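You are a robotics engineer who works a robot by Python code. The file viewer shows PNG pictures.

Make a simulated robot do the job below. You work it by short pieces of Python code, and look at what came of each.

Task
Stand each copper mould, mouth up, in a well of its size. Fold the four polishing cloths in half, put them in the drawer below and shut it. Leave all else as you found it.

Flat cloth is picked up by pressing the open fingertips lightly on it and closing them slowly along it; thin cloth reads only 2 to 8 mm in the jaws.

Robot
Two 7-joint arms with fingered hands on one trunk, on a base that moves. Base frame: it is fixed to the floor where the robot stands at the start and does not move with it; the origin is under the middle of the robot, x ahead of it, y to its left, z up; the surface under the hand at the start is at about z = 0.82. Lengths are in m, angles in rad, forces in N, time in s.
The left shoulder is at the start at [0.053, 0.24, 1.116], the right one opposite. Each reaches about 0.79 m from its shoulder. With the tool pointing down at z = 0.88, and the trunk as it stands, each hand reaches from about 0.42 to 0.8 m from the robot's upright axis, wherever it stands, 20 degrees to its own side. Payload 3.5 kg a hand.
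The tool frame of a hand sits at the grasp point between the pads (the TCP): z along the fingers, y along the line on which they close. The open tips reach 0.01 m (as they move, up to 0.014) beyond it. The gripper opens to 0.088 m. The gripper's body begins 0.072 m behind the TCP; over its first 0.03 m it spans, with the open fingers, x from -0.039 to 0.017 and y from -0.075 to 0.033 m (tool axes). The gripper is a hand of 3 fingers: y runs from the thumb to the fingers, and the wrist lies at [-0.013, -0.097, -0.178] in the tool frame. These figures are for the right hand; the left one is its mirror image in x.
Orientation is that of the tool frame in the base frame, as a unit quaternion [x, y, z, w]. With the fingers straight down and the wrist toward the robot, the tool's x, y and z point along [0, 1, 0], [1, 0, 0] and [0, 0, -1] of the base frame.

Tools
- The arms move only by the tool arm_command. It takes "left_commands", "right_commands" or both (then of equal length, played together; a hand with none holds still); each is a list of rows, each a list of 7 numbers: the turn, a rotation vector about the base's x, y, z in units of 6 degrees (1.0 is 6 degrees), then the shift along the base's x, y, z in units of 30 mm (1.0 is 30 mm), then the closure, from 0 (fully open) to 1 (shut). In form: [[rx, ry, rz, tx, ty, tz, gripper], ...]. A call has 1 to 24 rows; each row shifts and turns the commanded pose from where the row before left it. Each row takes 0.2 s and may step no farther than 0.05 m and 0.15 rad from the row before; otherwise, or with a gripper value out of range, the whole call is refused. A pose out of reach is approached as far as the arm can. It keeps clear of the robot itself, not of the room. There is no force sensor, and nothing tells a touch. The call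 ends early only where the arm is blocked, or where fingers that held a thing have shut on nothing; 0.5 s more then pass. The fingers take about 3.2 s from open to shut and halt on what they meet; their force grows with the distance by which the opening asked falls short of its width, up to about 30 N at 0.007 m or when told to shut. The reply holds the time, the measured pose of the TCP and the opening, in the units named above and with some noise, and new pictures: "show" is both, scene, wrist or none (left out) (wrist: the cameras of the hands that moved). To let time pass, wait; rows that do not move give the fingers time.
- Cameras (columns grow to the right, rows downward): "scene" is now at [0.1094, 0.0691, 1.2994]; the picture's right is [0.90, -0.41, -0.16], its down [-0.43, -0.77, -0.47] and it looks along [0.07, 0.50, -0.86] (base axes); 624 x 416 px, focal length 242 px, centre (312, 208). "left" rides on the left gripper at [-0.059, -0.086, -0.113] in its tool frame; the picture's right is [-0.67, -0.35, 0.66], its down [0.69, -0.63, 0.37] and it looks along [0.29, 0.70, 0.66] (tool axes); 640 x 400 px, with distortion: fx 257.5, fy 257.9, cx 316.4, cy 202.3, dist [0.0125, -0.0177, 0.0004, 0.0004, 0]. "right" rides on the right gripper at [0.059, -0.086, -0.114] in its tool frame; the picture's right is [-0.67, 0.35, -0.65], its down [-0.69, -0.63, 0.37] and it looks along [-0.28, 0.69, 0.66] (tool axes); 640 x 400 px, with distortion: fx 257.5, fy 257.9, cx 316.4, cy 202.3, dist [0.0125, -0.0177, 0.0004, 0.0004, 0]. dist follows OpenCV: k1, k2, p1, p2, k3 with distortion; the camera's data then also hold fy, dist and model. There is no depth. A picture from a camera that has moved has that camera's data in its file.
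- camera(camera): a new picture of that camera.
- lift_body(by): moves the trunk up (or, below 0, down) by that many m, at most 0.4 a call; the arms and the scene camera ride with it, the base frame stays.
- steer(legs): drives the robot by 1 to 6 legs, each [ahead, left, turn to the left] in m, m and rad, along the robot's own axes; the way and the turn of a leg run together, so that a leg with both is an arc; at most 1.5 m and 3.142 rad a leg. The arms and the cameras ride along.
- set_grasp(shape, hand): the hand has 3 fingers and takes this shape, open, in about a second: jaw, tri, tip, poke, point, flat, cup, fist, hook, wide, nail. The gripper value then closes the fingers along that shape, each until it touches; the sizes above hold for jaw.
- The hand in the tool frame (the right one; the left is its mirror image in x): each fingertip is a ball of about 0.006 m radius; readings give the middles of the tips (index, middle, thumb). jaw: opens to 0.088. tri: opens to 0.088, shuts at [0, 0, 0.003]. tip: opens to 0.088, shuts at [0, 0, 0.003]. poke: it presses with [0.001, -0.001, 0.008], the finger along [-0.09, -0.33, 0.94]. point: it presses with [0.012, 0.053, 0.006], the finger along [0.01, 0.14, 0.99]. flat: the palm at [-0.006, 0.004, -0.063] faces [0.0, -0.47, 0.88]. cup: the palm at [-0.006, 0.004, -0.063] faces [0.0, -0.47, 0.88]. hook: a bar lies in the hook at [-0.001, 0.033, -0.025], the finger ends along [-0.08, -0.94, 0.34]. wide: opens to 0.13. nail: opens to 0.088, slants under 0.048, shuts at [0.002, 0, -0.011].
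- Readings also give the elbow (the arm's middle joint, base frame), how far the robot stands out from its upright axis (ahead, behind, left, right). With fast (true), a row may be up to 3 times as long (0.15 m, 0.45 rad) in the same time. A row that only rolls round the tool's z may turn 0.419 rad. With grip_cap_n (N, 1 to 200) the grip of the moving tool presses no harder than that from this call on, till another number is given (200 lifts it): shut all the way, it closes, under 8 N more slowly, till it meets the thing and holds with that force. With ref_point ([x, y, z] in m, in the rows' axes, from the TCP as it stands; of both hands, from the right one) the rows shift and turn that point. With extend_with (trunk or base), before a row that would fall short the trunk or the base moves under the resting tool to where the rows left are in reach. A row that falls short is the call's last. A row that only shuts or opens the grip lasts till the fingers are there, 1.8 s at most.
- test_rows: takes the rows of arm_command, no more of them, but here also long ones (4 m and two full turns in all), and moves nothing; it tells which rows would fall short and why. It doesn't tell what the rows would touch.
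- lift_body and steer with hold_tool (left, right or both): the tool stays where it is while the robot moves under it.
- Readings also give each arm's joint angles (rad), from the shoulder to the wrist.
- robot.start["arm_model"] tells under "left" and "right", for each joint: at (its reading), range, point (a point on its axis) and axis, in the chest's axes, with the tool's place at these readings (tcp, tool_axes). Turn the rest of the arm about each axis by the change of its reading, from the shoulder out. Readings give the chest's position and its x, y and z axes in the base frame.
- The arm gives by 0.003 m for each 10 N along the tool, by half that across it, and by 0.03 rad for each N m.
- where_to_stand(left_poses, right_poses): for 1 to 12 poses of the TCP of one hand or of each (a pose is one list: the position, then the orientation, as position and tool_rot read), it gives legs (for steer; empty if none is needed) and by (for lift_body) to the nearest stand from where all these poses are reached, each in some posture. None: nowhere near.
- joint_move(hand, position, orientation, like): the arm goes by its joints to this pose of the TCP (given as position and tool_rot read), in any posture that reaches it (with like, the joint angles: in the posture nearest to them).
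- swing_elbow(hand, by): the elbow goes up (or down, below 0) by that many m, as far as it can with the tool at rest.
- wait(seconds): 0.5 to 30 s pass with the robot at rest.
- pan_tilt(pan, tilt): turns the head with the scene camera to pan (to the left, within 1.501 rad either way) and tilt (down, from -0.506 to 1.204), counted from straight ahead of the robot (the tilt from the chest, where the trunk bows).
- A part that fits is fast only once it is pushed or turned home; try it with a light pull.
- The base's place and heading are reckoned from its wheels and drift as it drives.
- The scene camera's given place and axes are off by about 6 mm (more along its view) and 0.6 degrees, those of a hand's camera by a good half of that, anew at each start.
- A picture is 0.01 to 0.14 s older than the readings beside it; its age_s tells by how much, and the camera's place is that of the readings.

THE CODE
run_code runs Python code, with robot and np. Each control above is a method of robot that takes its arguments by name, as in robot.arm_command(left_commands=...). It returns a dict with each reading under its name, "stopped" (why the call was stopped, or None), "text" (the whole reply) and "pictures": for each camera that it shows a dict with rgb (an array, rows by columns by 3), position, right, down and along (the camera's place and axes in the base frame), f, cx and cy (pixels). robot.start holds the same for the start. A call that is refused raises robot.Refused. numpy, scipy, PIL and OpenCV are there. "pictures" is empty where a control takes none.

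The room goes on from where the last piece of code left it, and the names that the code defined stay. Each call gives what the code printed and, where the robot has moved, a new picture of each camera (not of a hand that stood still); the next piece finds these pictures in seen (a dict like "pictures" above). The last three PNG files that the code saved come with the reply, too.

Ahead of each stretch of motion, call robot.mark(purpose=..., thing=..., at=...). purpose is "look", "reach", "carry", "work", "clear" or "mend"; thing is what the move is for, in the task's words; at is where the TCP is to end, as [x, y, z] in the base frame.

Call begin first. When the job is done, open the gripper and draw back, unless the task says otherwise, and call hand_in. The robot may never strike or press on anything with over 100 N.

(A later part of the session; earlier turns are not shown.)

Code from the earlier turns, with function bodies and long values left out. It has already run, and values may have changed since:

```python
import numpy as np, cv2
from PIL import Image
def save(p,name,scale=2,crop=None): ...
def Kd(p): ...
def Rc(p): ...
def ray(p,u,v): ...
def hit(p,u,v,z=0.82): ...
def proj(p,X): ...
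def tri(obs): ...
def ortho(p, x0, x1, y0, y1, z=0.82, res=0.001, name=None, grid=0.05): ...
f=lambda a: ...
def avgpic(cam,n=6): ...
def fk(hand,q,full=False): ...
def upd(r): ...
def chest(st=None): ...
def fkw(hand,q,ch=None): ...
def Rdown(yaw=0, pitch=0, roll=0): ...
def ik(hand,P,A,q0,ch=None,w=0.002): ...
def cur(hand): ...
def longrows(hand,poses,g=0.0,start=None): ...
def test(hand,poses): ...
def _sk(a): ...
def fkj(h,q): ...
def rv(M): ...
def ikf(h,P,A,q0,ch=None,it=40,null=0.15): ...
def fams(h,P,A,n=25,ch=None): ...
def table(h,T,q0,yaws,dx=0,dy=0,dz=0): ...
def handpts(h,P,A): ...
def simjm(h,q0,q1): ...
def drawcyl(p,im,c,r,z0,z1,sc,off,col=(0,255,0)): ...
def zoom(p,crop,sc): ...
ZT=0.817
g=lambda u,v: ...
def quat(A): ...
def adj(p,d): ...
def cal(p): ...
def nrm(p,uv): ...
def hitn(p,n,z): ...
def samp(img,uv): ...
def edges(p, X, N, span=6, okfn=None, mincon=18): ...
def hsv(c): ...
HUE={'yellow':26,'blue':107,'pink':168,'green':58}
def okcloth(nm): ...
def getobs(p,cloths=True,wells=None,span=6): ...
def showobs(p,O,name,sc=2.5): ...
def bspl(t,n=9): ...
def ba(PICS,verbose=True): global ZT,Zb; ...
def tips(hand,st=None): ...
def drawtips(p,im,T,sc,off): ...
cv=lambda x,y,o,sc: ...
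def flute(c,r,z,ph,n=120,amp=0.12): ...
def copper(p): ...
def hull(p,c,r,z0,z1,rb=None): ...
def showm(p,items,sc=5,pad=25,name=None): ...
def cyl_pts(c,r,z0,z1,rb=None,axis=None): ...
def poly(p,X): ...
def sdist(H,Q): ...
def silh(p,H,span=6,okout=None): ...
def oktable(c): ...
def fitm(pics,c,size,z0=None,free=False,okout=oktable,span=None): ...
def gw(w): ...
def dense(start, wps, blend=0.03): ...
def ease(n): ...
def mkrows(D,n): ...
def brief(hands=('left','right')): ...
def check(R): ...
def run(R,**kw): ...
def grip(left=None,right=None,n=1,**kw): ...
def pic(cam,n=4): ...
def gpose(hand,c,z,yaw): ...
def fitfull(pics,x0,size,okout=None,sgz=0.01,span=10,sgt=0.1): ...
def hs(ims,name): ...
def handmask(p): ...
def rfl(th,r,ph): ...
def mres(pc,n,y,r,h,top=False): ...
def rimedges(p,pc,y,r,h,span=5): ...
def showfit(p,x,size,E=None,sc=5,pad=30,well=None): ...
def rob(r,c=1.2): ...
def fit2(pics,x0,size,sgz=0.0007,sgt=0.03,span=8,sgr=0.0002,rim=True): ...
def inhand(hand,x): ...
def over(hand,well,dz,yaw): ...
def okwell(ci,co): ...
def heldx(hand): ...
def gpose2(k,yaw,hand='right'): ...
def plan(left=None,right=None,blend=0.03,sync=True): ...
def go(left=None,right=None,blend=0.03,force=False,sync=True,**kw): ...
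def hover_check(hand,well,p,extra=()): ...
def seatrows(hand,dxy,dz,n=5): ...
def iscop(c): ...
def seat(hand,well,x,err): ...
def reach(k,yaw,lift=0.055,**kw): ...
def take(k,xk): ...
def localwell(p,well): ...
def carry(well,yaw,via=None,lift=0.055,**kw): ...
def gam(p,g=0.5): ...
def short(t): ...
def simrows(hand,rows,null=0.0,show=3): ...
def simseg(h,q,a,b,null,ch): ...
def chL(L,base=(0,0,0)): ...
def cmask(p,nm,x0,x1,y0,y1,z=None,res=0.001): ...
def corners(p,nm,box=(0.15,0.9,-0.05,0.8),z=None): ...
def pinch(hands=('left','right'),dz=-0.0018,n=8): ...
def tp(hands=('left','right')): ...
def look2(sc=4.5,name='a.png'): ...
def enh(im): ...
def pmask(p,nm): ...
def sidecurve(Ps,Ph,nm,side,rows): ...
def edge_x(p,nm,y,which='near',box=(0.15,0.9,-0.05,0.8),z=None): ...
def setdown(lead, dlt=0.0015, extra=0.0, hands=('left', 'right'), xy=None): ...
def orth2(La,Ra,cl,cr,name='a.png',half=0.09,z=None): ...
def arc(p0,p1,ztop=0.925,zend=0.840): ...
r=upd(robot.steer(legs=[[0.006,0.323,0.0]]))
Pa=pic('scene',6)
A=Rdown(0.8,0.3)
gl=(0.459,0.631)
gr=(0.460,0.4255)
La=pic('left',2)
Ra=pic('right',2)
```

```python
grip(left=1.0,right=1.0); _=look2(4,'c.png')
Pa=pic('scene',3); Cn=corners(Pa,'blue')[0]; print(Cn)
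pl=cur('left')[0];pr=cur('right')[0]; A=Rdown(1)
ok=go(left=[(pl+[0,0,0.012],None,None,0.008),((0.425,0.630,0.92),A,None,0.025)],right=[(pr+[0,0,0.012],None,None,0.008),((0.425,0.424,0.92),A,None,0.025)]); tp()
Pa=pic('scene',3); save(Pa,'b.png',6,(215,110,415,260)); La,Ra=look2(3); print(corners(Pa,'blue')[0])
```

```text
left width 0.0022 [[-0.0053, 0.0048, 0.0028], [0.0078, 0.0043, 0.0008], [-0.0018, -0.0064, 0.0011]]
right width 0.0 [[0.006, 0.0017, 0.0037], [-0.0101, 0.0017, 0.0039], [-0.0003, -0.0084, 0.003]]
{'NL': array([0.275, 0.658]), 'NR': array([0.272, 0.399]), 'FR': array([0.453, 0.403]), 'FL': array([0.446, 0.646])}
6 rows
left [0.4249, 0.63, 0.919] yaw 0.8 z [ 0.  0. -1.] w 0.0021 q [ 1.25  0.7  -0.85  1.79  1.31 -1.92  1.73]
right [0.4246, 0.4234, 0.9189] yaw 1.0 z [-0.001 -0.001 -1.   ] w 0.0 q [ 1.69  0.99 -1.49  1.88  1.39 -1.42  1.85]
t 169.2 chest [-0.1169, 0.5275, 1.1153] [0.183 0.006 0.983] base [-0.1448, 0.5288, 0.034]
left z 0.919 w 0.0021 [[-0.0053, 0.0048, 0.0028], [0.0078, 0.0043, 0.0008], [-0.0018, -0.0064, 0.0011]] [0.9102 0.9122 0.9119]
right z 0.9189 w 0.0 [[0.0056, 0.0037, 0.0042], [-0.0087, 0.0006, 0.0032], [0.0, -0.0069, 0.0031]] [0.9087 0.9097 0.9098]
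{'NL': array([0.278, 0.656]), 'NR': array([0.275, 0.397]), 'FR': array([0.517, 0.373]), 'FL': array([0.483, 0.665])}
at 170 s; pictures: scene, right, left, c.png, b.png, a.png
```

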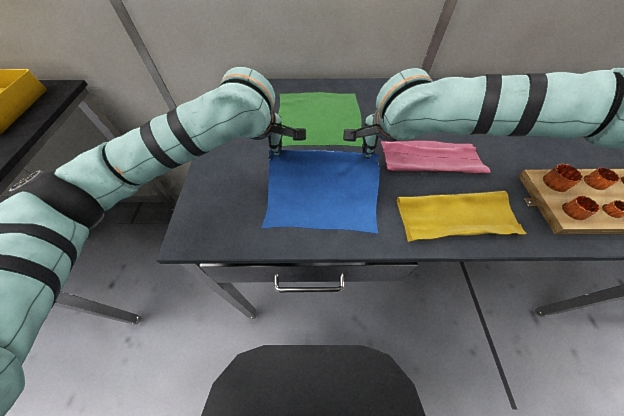

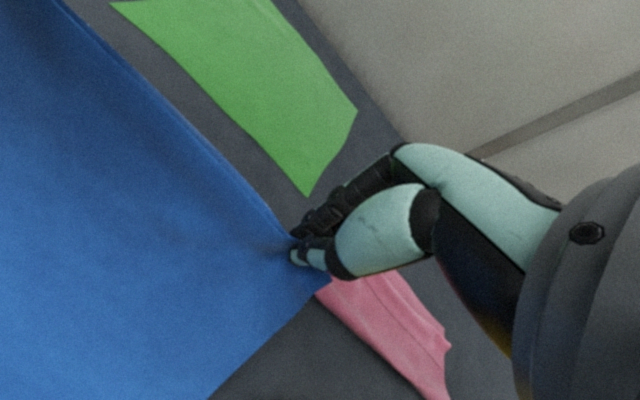

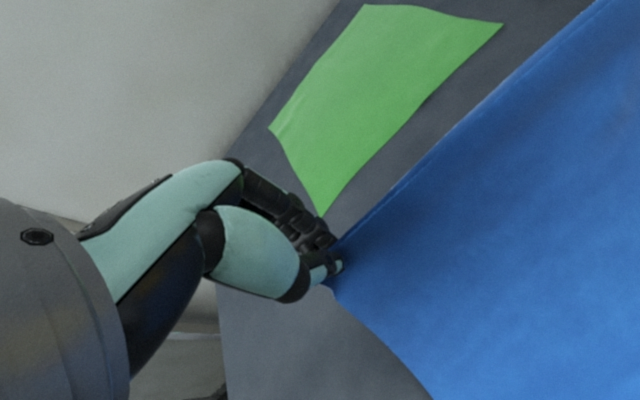

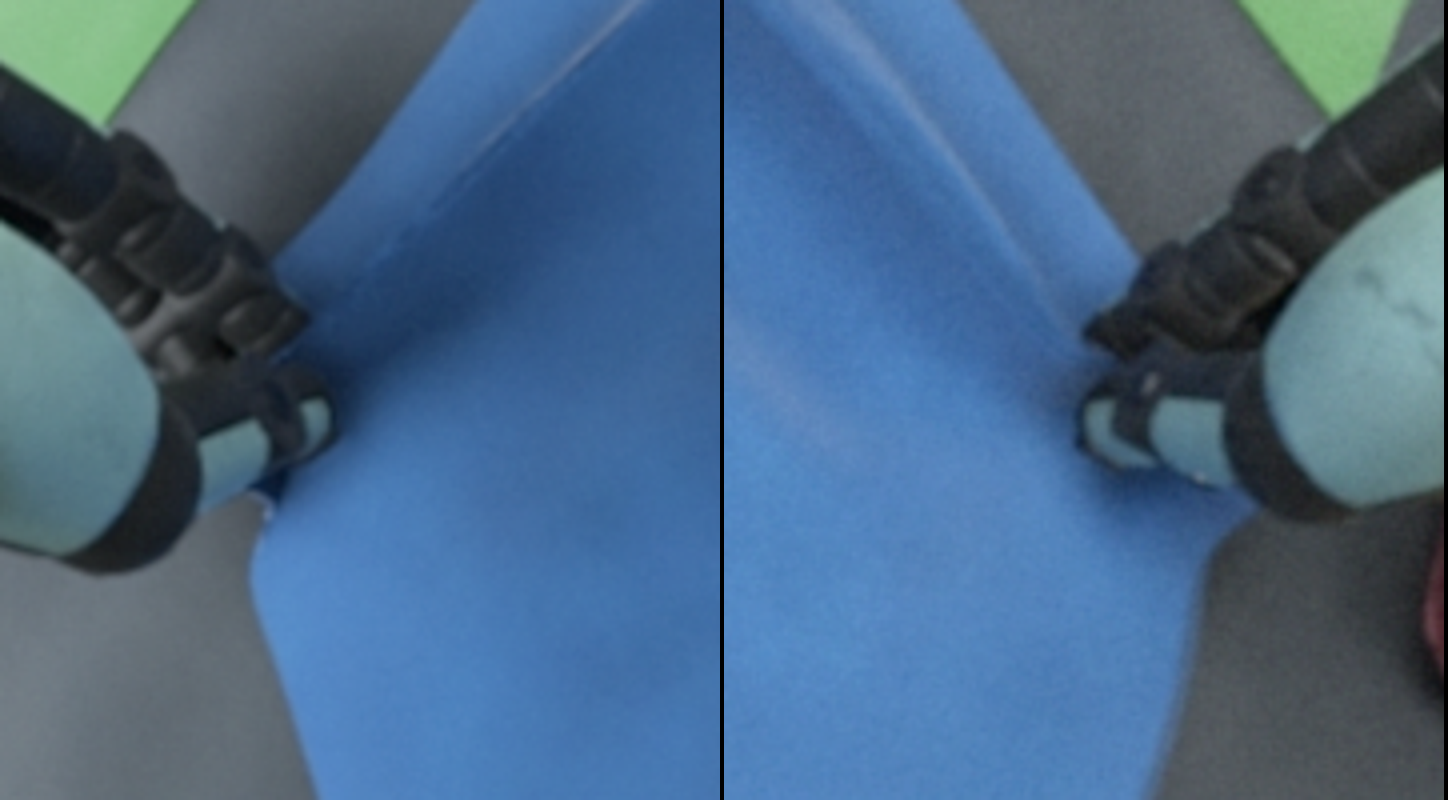

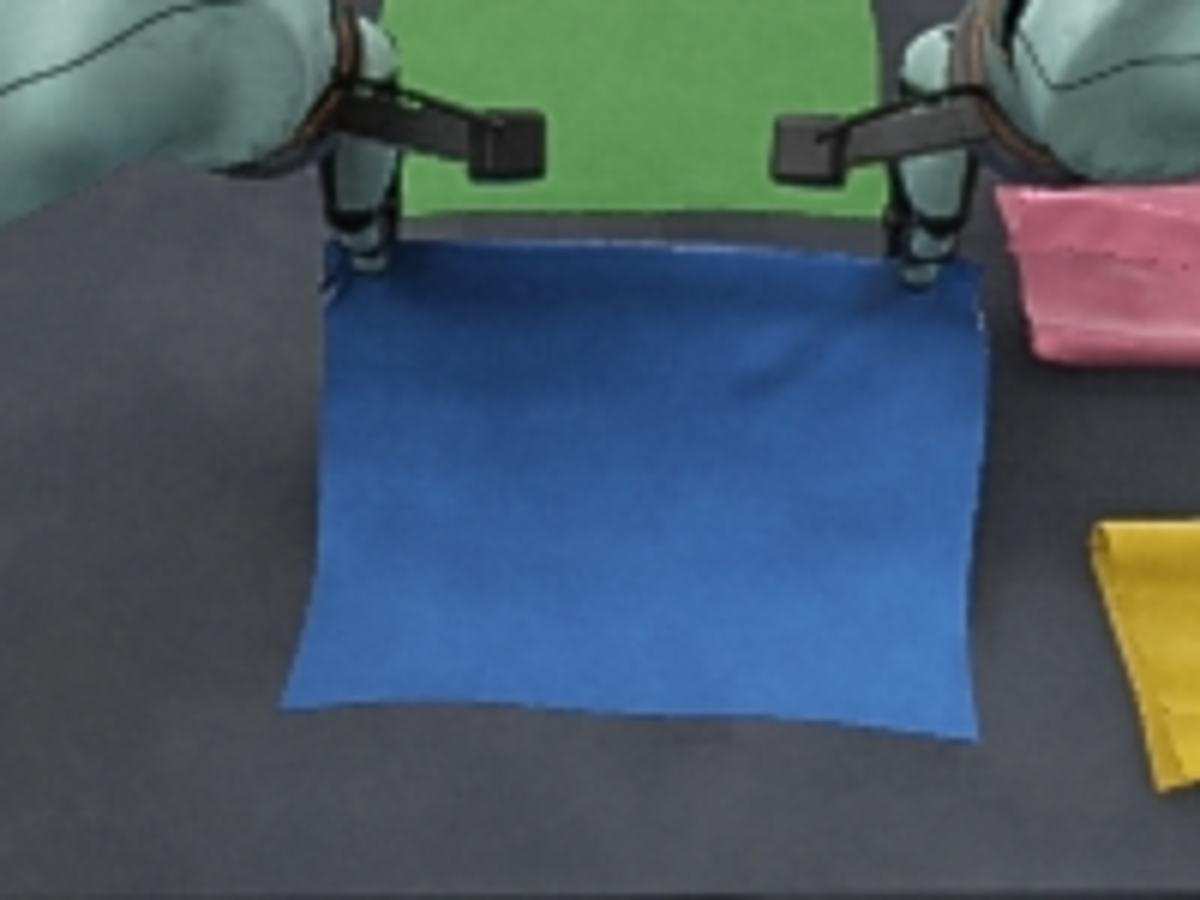

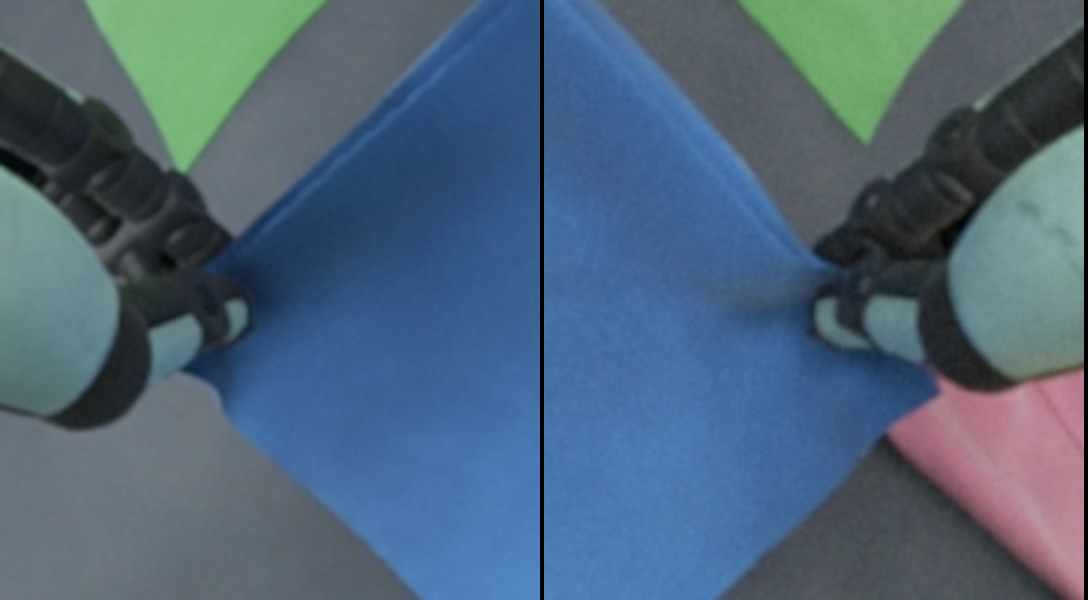

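```python
robot.mark(purpose="work",thing="polishing cloth",at=[0.35,0.63,0.84])
R=plan(left=[((0.43,0.630,1.04),None,None,0.025),((0.40,0.63,1.02),),((0.274,0.63,0.90),),((0.39,0.63,0.89),)],right=[((0.433,0.423,1.04),None,None,0.025),((0.40,0.423,1.02),),((0.276,0.423,0.90),),((0.39,0.423,0.89),)]); print(check(R)[1][:400])
go(left=[((0.43,0.630,1.045),None,None,0.022)],right=[((0.433,0.423,1.045),None,None,0.022)]); tp()
Pa=pic('scene',2); save(Pa,'b.png',5,(200,60,430,260)); La,Ra=pic('left',1),pic('right',1)
```

```text
every row is in reach
left fingertips at the last pose, as now bent (base frame): [[0.395, 0.625, 0.887], [0.394, 0.637, 0.889], [0.384, 0.628, 0.889]]
right fingertips at the last pose, as now bent (base frame): [[0.393, 0.429, 0.886], [0.392, 0.414, 0.886], [0.383, 0.423, 0.887]]
7 rows
left [0.4302, 0.6296, 1.0457] yaw 0.8 z [-0.001 -0.001 -1.   ] w 0.0021 q [ 1.52  0.74 -0.79  1.72  1.66 -2.12  1.8 ]
right [0.434, 0.4236, 1.0463] yaw 1.0 z [-0.004 -0.001 -1.   ] w 0.0 q [ 1.92  1.05 -1.42  1.79  1.74 -1.55  1.71]
t 172.0 chest [-0.117, 0.5275, 1.1158] [0.182 0.006 0.983] base [-0.1448, 0.5288, 0.034]
left z 1.0457 w 0.0021 [[-0.0053, 0.0048, 0.0028], [0.0078, 0.0043, 0.0008], [-0.0018, -0.0064, 0.0011]] [1.0369 1.0389 1.0386]
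right z 1.0463 w 0.0 [[0.0056, 0.0037, 0.0042], [-0.0087, 0.0006, 0.0032], [0.0, -0.0069, 0.0031]] [1.0361 1.0371 1.0372]
at 173 s; pictures: scene, right, left, b.png
```

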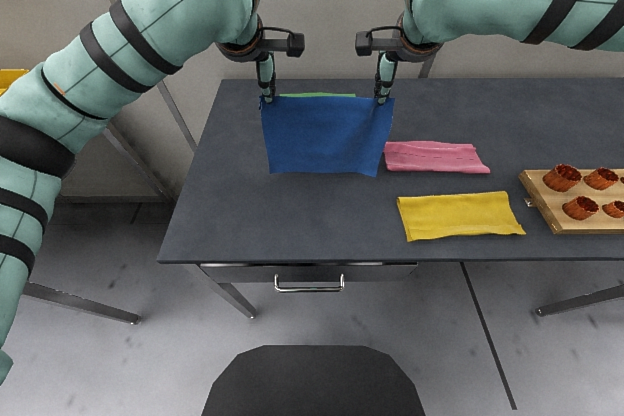

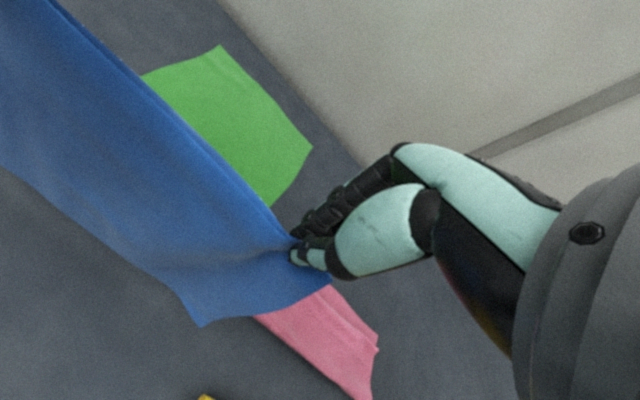

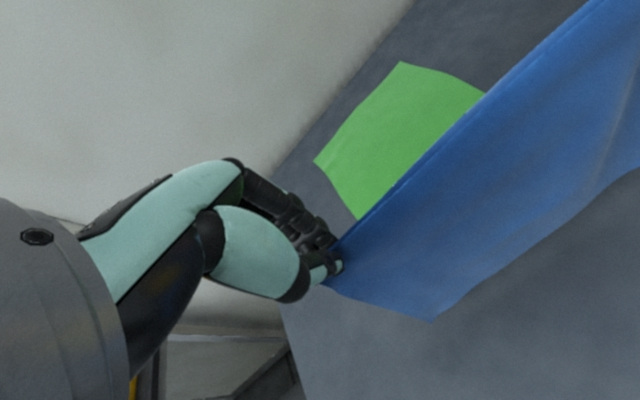

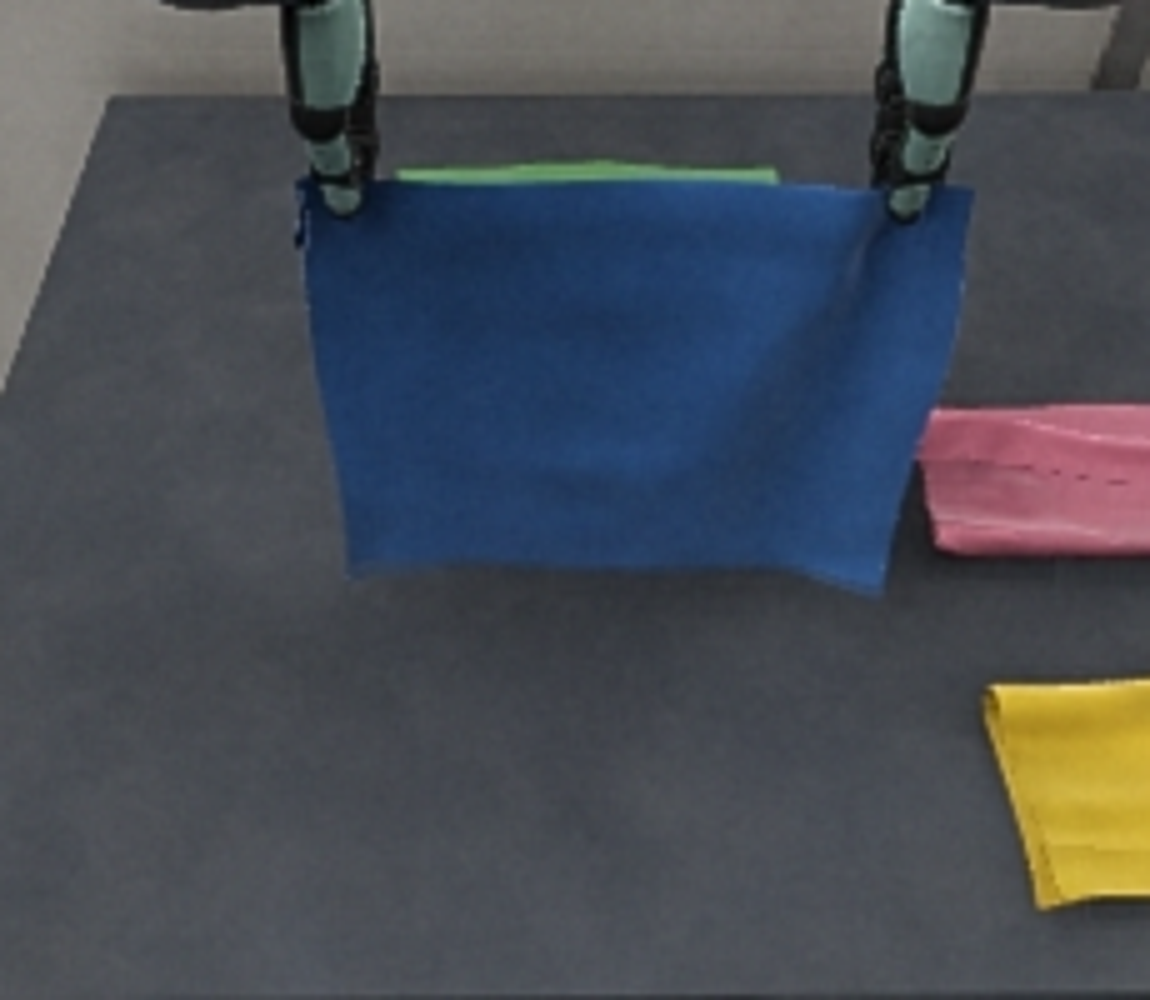

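```python
Pa=pic('scene',2); La,Ra=pic('left',2),pic('right',2); cPa,cLa,cRa=cal(Pa),cal(La),cal(Ra)
def pcorner(p,nm,d,box=None):
    m=pmask(p,nm); n,lab,st,_=cv2.connectedComponentsWithStats(m); i,j=np.nonzero(lab==1+st[1:,4].argmax())
    if box: k=(j>box[0])&(j<box[2])&(i>box[1])&(i<box[3]); i,j=i[k],j[k]
    k=(j*d[0]+i*d[1]).argmax(); return float(j[k]),float(i[k])
a=pcorner(Pa,'blue',(-1,1.5));b=pcorner(Pa,'blue',(1,1.5));c=pcorner(La,'blue',(0,1));d=pcorner(Ra,'blue',(0,1)); print(a,b,c,d)
for obs,h in(([(cPa,*a),(cLa,*c)],'left'),([(cPa,*b),(cRa,*d)],'right')):
    X,e=tri(obs); print(h,X,X-cur(h)[0],e)
```

```text
(271.0, 169.0) (374.0, 175.0) (421.0, 312.0) (203.0, 321.0)
left [0.4281 0.6518 0.8542] [-0.0021  0.0222 -0.1915] [array([-0.9, -0.2]), array([ 1.9, -1. ])]
right [0.4143 0.3965 0.8569] [-0.0197 -0.0271 -0.1894] [array([ 0.3, -0. ]), array([-0.5, -0.4])]
at 176 s; pictures: none, as the robot has not moved
```

```python
import inspect
brief()
sc=pic('scene',1); save(sc,'s.png',2)
```

```text
left [0.4302, 0.6296, 1.0457] yaw 0.8 z [-0.001 -0.001 -1.   ] w 0.0021 q [ 1.52  0.74 -0.79  1.72  1.66 -2.12  1.8 ]
right [0.434, 0.4236, 1.0463] yaw 1.0 z [-0.004 -0.001 -1.   ] w 0.0 q [ 1.92  1.05 -1.42  1.79  1.74 -1.55  1.71]
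t 172.0 chest [-0.117, 0.5275, 1.1158] [0.182 0.006 0.983] base [-0.1448, 0.5288, 0.034]
at 178 s; pictures: s.png
```

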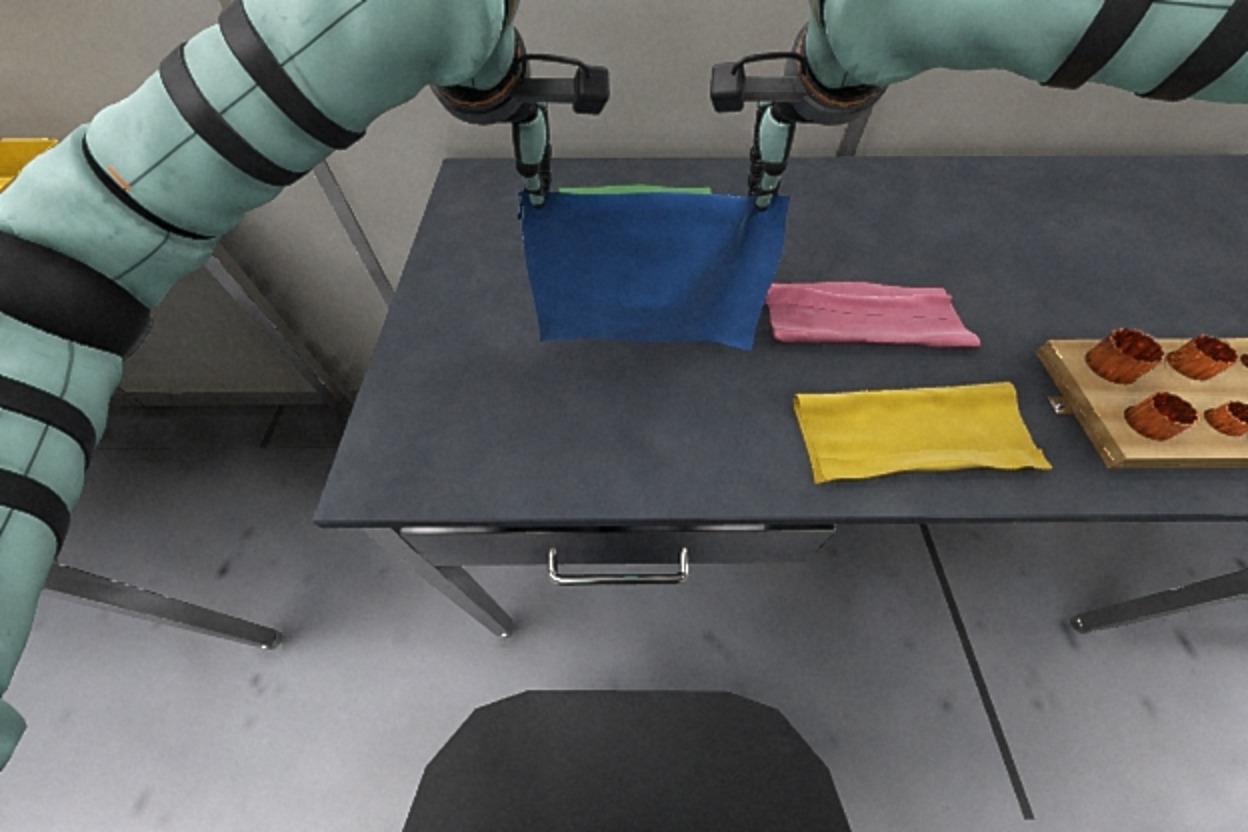

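```python
robot.mark(purpose='work',thing='polishing cloth',at=[0.276,0.53,0.90])
def two(pts,yl=0.6296,yr=0.4236,dx=0.002,A=None):
    return dict(left=[((x-dx,yl,z),A,None,s) for x,z,s in pts],right=[((x+dx,yr,z),A,None,s) for x,z,s in pts])
go(**two([(0.415,1.020,0.015),(0.388,1.008,0.015),(0.276,0.900,0.02)]),blend=0.015)
sc=pic('scene',2); a=pic('left',2); b=pic('right',2)
save(sc,'s.png',2); hs([gam(a,0.8),gam(b,0.8)],'a.png')
ortho(cal(sc),0.18,0.6,0.3,0.75,z=ZT+0.002,res=0.0006,name='o.png',grid=0.02)
```

```text
13 rows
left [0.2737, 0.6298, 0.8994] yaw 0.8 z [ 0.  0. -1.] w 0.0021 q [ 1.22  0.84 -1.06  2.37  1.49 -2.23  2.36]
right [0.2768, 0.4234, 0.8996] yaw 1.0 z [-0.001 -0.001 -1.   ] w 0.0 q [ 1.72  1.05 -1.61  2.43  1.35 -1.71  2.43]
t 181.6 chest [-0.1176, 0.5277, 1.1154] [0.182 0.006 0.983] base [-0.1448, 0.5288, 0.034]
Traceback (most recent call last):
  File "code85", line 6, in <module>
    save(sc,'s.png',2); hs([gam(a,0.8),gam(b,0.8)],'a.png')
                        ~~^^^^^^^^^^^^^^^^^^^^^^^^^^^^^^^^^
  File "code19", line 19, in hs
    H=max(i.shape[0] for i in ims); Image.fromarray(np.hstack([np.pad(i,((0,H-i.shape[0]),(0,4),(0,0))) for i in ims])).save(name)
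  File "code19", line 19, in <genexpr>
    H=max(i.shape[0] for i in ims); Image.fromarray(np.hstack([np.pad(i,((0,H-i.shape[0]),(0,4),(0,0))) for i in ims])).save(name)
          ^^^^^^^
AttributeError: 'dict' object has no attribute 'shape'
at 182 s; pictures: scene, right, left, s.png
```

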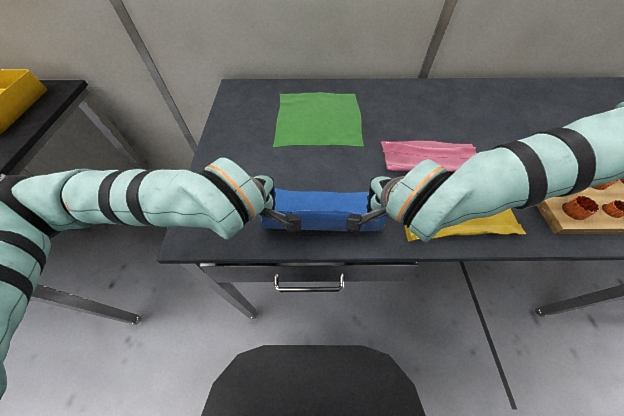

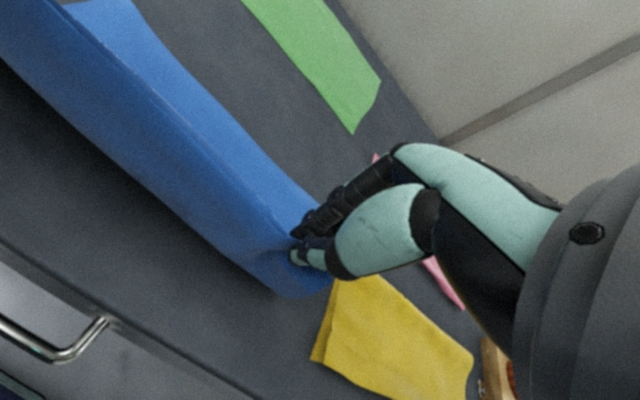

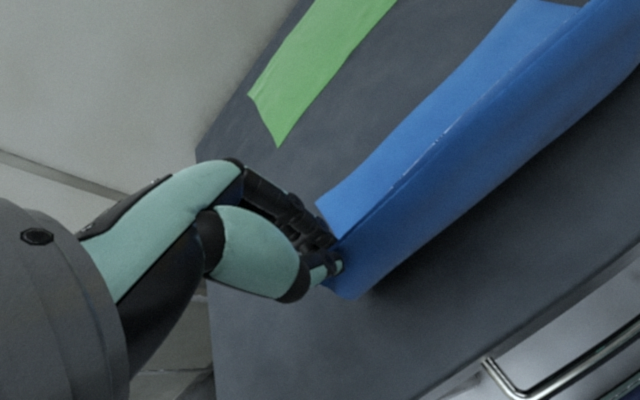

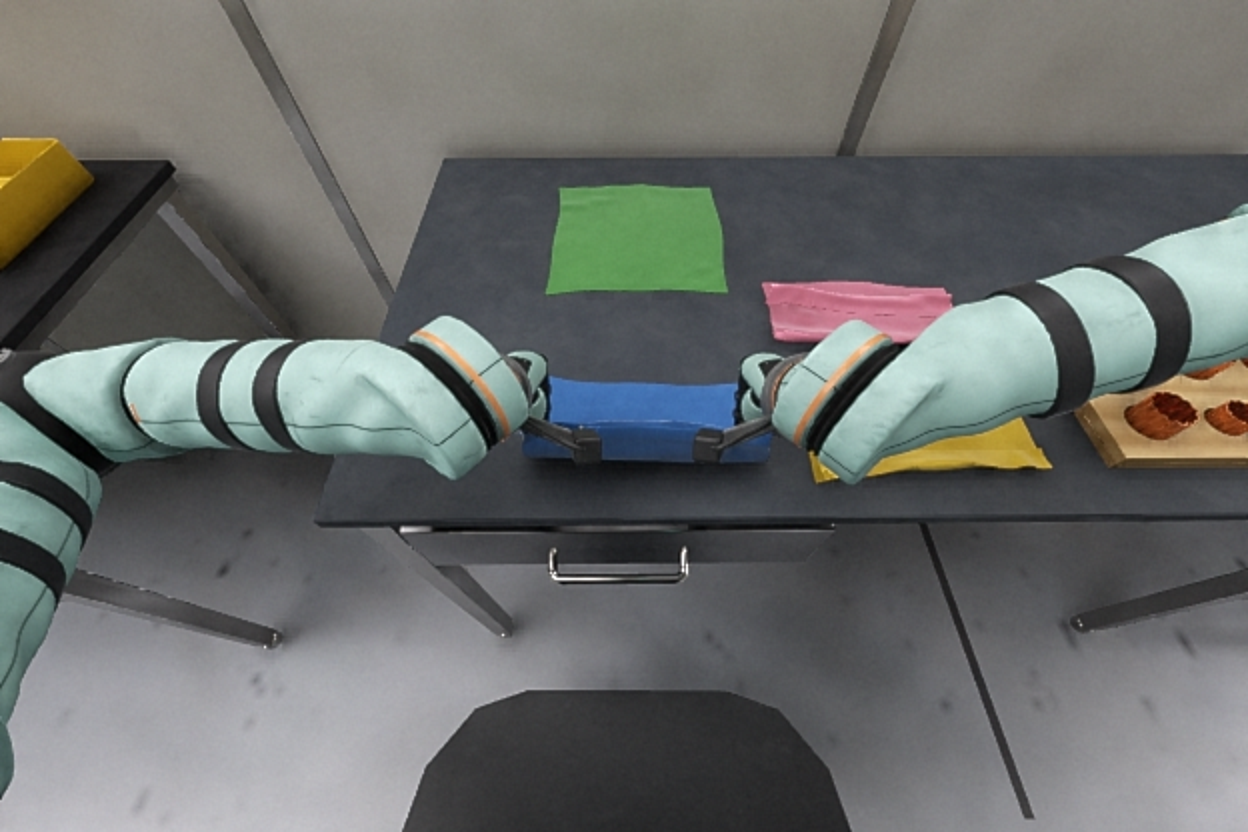

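```python
ortho(cal(sc),0.18,0.6,0.3,0.75,z=ZT+0.002,res=0.0006,name='o.png',grid=0.02)
for y in (0.45,0.5,0.55,0.6):
    print(y,[edge_x(cal(p),'blue',y,'far',box=(0.2,0.5,0.35,0.72)) for p in (sc,)])
ortho(cal(a),0.2,0.5,0.35,0.72,z=ZT+0.002,res=0.0006,name='_a.png',grid=0.02)
ortho(cal(b),0.2,0.5,0.35,0.72,z=ZT+0.002,res=0.0006,name='_b.png',grid=0.02)
hs([np.array(Image.open('_a.png')),np.array(Image.open('_b.png'))],'a.png')
import os; os.remove('_a.png'); os.remove('_b.png')
```

```text
0.45 [np.float64(0.3795)]
0.5 [np.float64(0.3795)]
0.55 [np.float64(0.3805)]
0.6 [np.float64(0.3785)]
at 182 s; pictures: o.png, a.png
```

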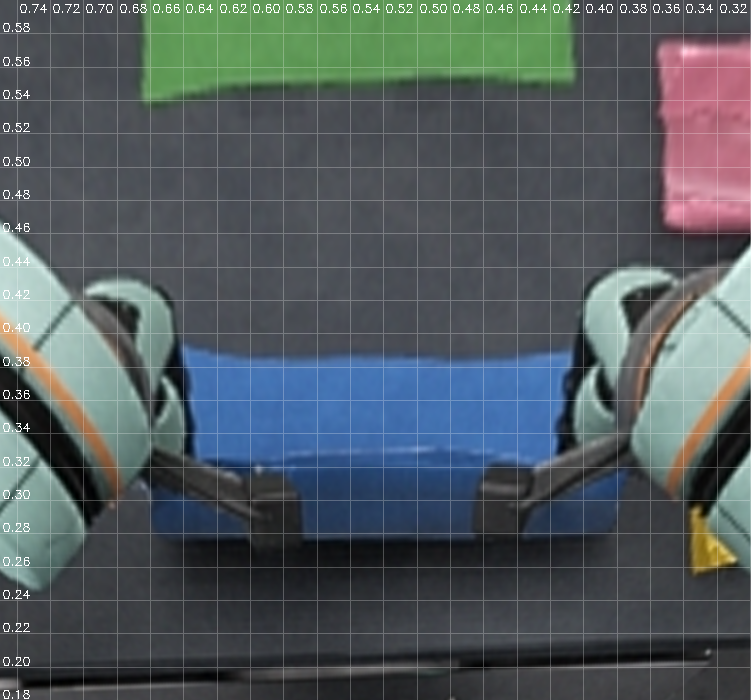

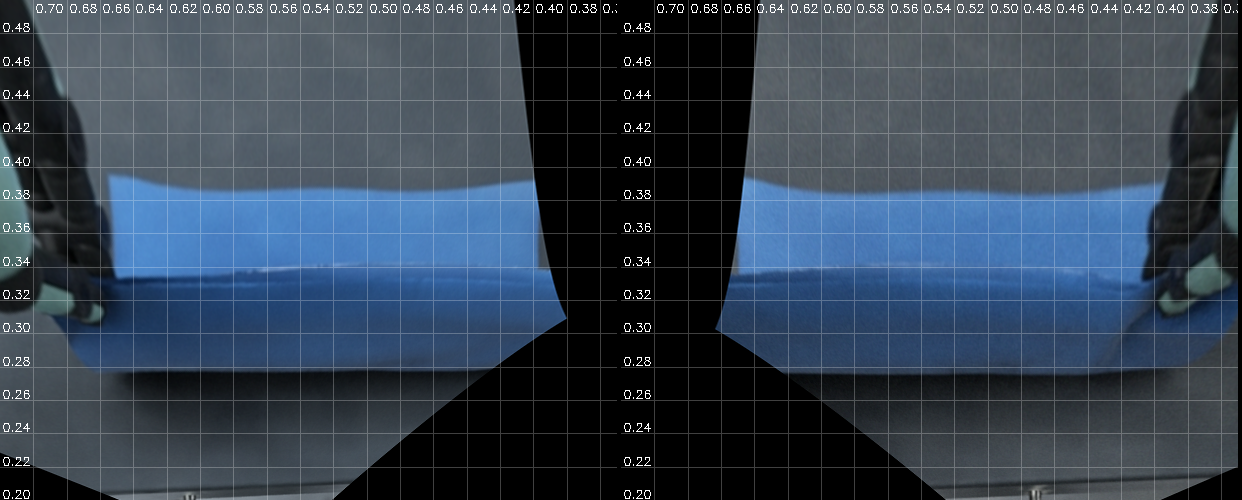

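```python
robot.mark(purpose='work',thing='polishing cloth',at=[0.343,0.53,0.84])
go(**two([(0.305,0.899,0.015),(0.328,0.888,0.012),(0.339,0.865,0.012),(0.343,0.842,0.012)],dx=0.001),blend=0.012)
sc=pic('scene',2); a=pic('left',2); b=pic('right',2)
def wr2(a,b,name='a.png'): hs([gam(a,0.8)['rgb'],gam(b,0.8)['rgb']],name)
def o2(a,b,box,name='o.png',z=None,res=0.0006):
    ims=[]
    for p in (a,b):
        ortho(cal(p),*box,z=z or ZT+0.003,res=res,name='_a.png',grid=0.02); ims.append(np.array(Image.open('_a.png')))
    os.remove('_a.png'); hs(ims,name)
wr2(a,b); o2(a,b,(0.2,0.46,0.35,0.72))
```

```text
10 rows
left [0.3419, 0.6296, 0.8425] yaw 0.8 z [-0.001  0.001 -1.   ] w 0.0021 q [ 1.1   0.76 -1.04  2.07  1.16 -1.92  1.98]
right [0.3448, 0.4237, 0.8418] yaw 1.0 z [-0.004 -0.001 -1.   ] w 0.0 q [ 1.58  0.98 -1.63  2.13  1.14 -1.5   2.2 ]
t 184.6 chest [-0.1174, 0.5276, 1.1157] [0.182 0.006 0.983] base [-0.1448, 0.5288, 0.034]
at 185 s; pictures: scene, right, left, a.png, o.png
```

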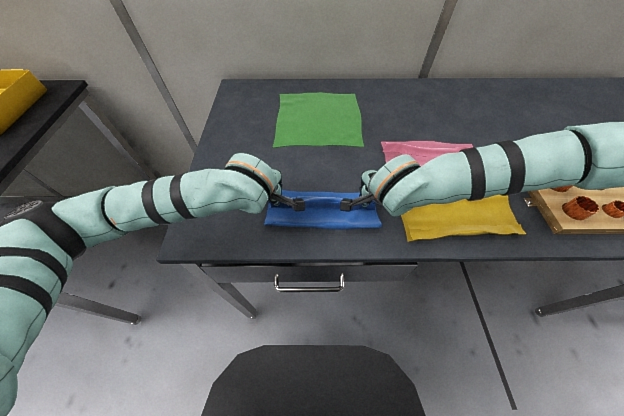

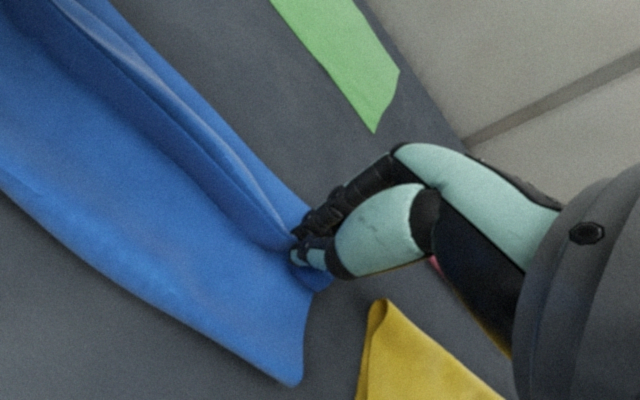

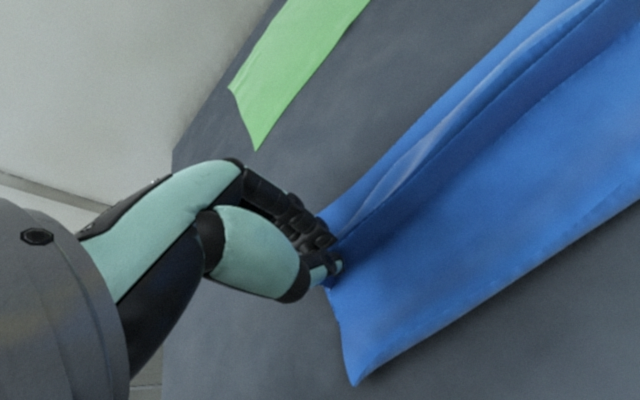

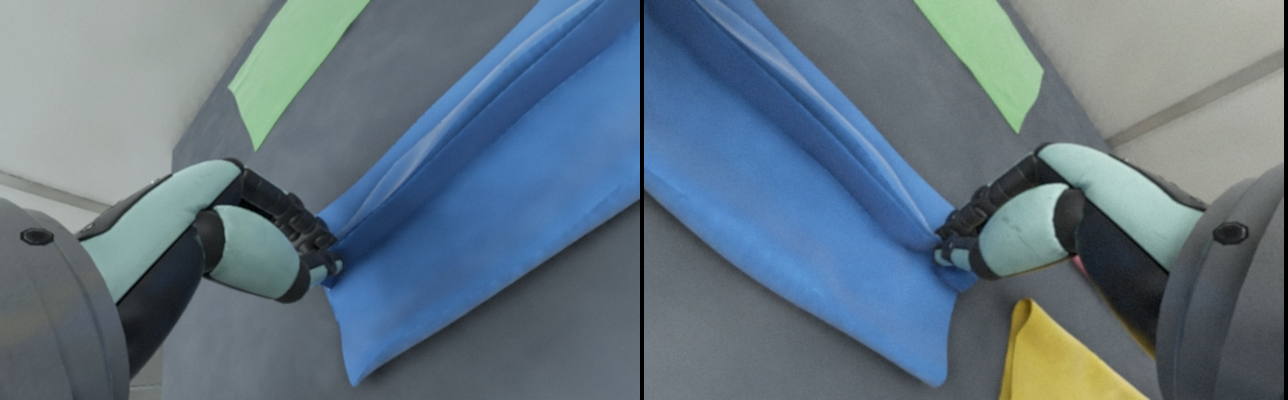

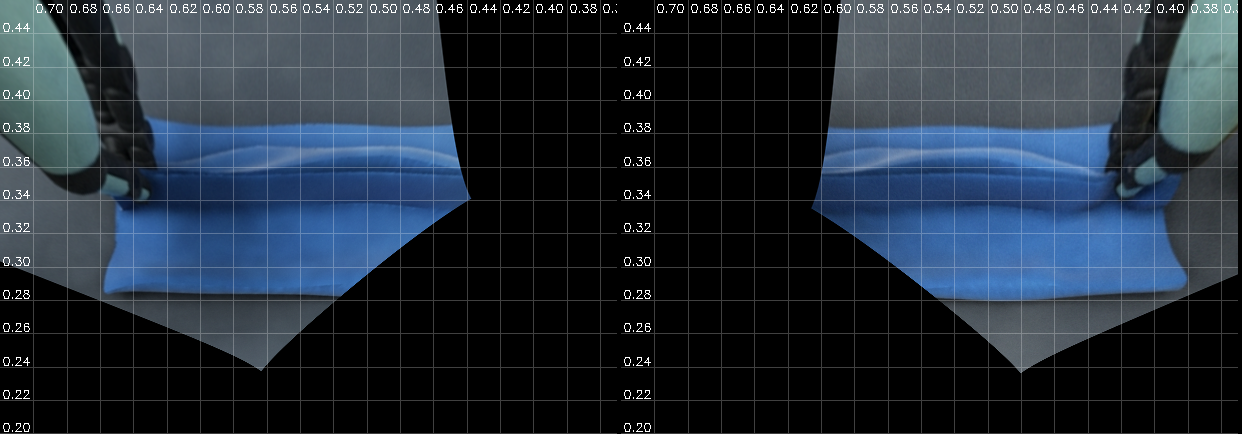

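```python
a=pic('left',4); b=pic('right',4)
save(gam(a,0.8),'a.png',3,crop=(280,0,640,400)); save(gam(b,0.8),'b.png',3,crop=(0,0,360,400)); save(sc,'s.png',6,crop=(240,170,400,240))
```

```text
at 185 s; pictures: a.png, b.png, s.png
```

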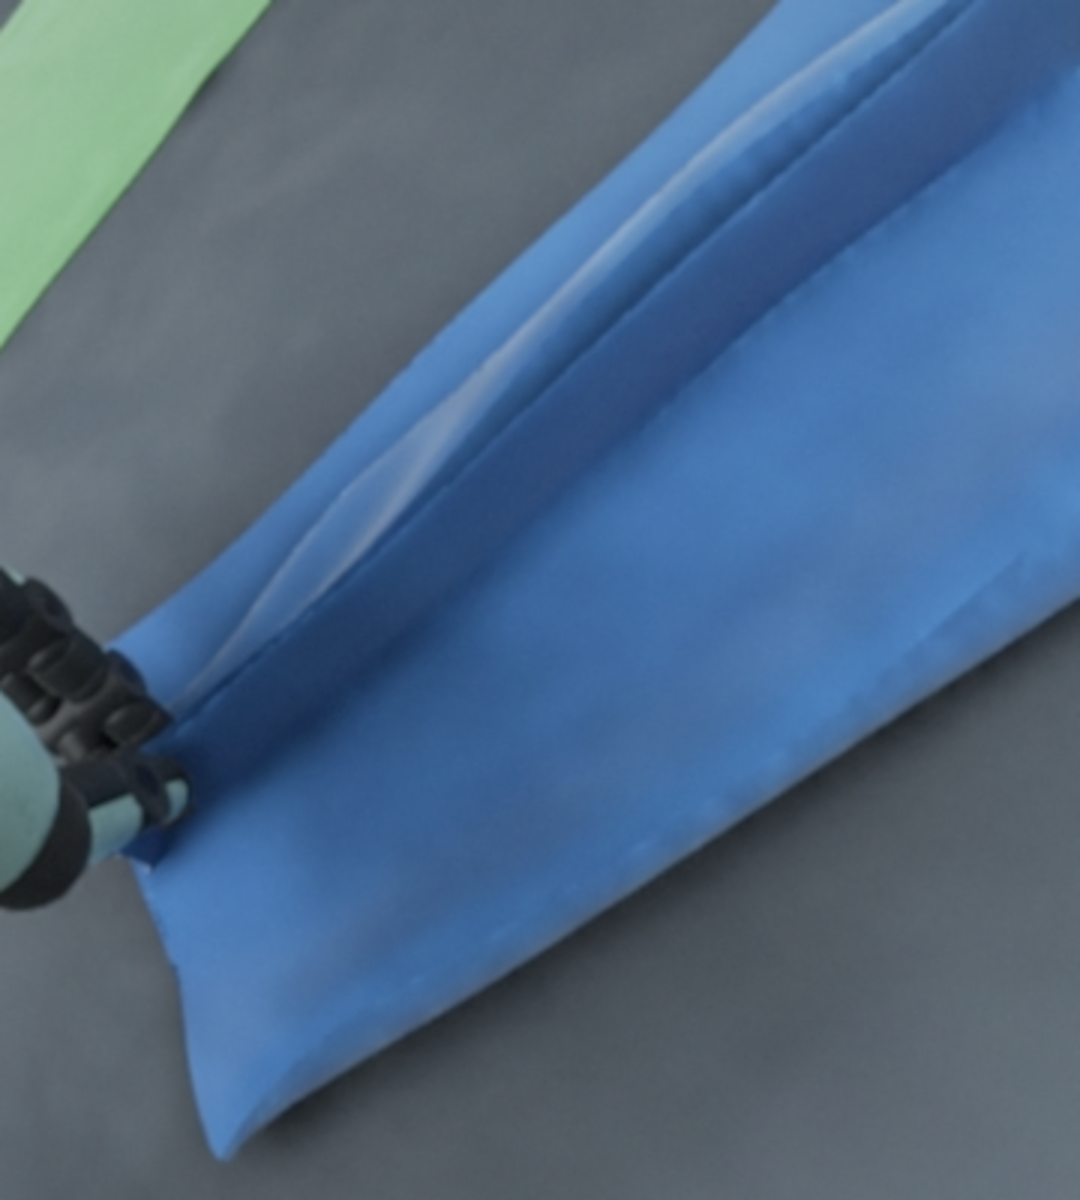

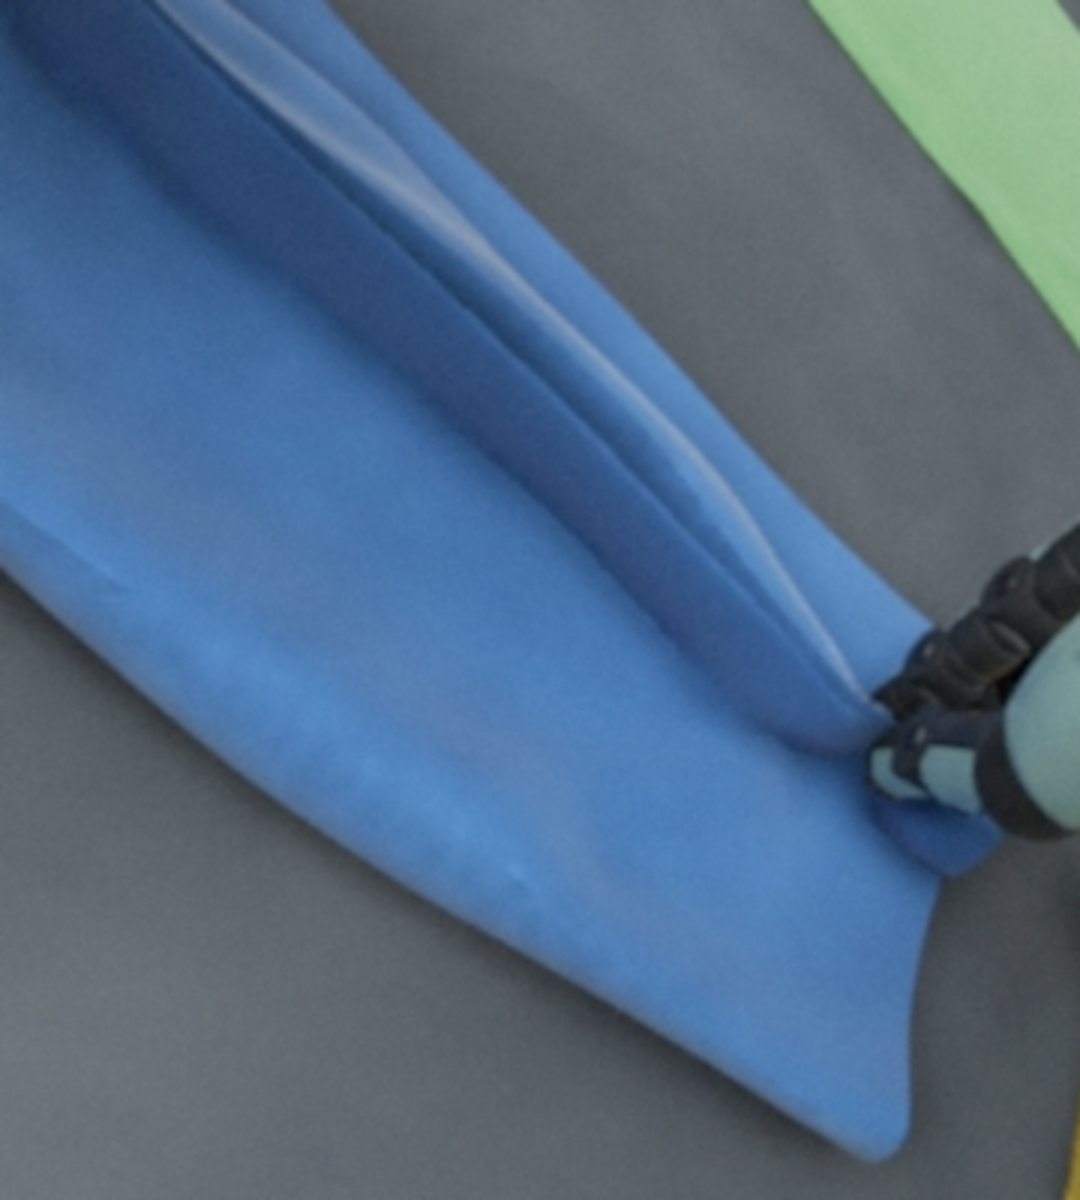

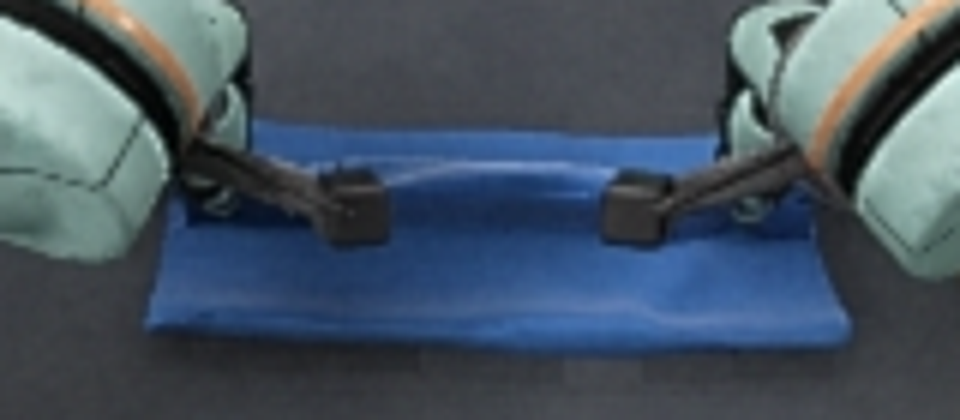

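```python
robot.mark(purpose='clear',thing='polishing cloth',at=[0.36,0.53,0.91])
grip(gw(0.065),gw(0.065))
go(**two([(0.346,0.865,0.02),(0.365,0.915,0.03)],dx=0.001),blend=0.015)
sc=pic('scene',2); a=pic('left',2); b=pic('right',2)
wr2(a,b); o2(a,b,(0.2,0.46,0.35,0.72)); save(sc,'s.png',6,crop=(240,170,400,240))
```

```text
left width 0.0631 [[-0.0051, 0.0395, 0.0027], [0.0087, 0.0389, 0.0031], [0.0, -0.0391, 0.0017]]
right width 0.0666 [[0.0052, 0.0387, 0.0046], [-0.0089, 0.0395, 0.0048], [-0.0008, -0.0401, 0.003]]
4 rows
left [0.3636, 0.6303, 0.9151] yaw 0.9 z [-0.003 -0.    -1.   ] w 0.0633 q [ 1.25  0.8  -0.95  2.05  1.4  -2.01  1.98]
right [0.3655, 0.4237, 0.9147] yaw 1.1 z [-0.004 -0.001 -1.   ] w 0.0659 q [ 1.72  1.05 -1.55  2.12  1.37 -1.51  2.07]
t 187.0 chest [-0.1173, 0.5276, 1.1157] [0.182 0.006 0.983] base [-0.1448, 0.5288, 0.034]
at 187 s; pictures: scene, right, left, a.png, o.png, s.png
```

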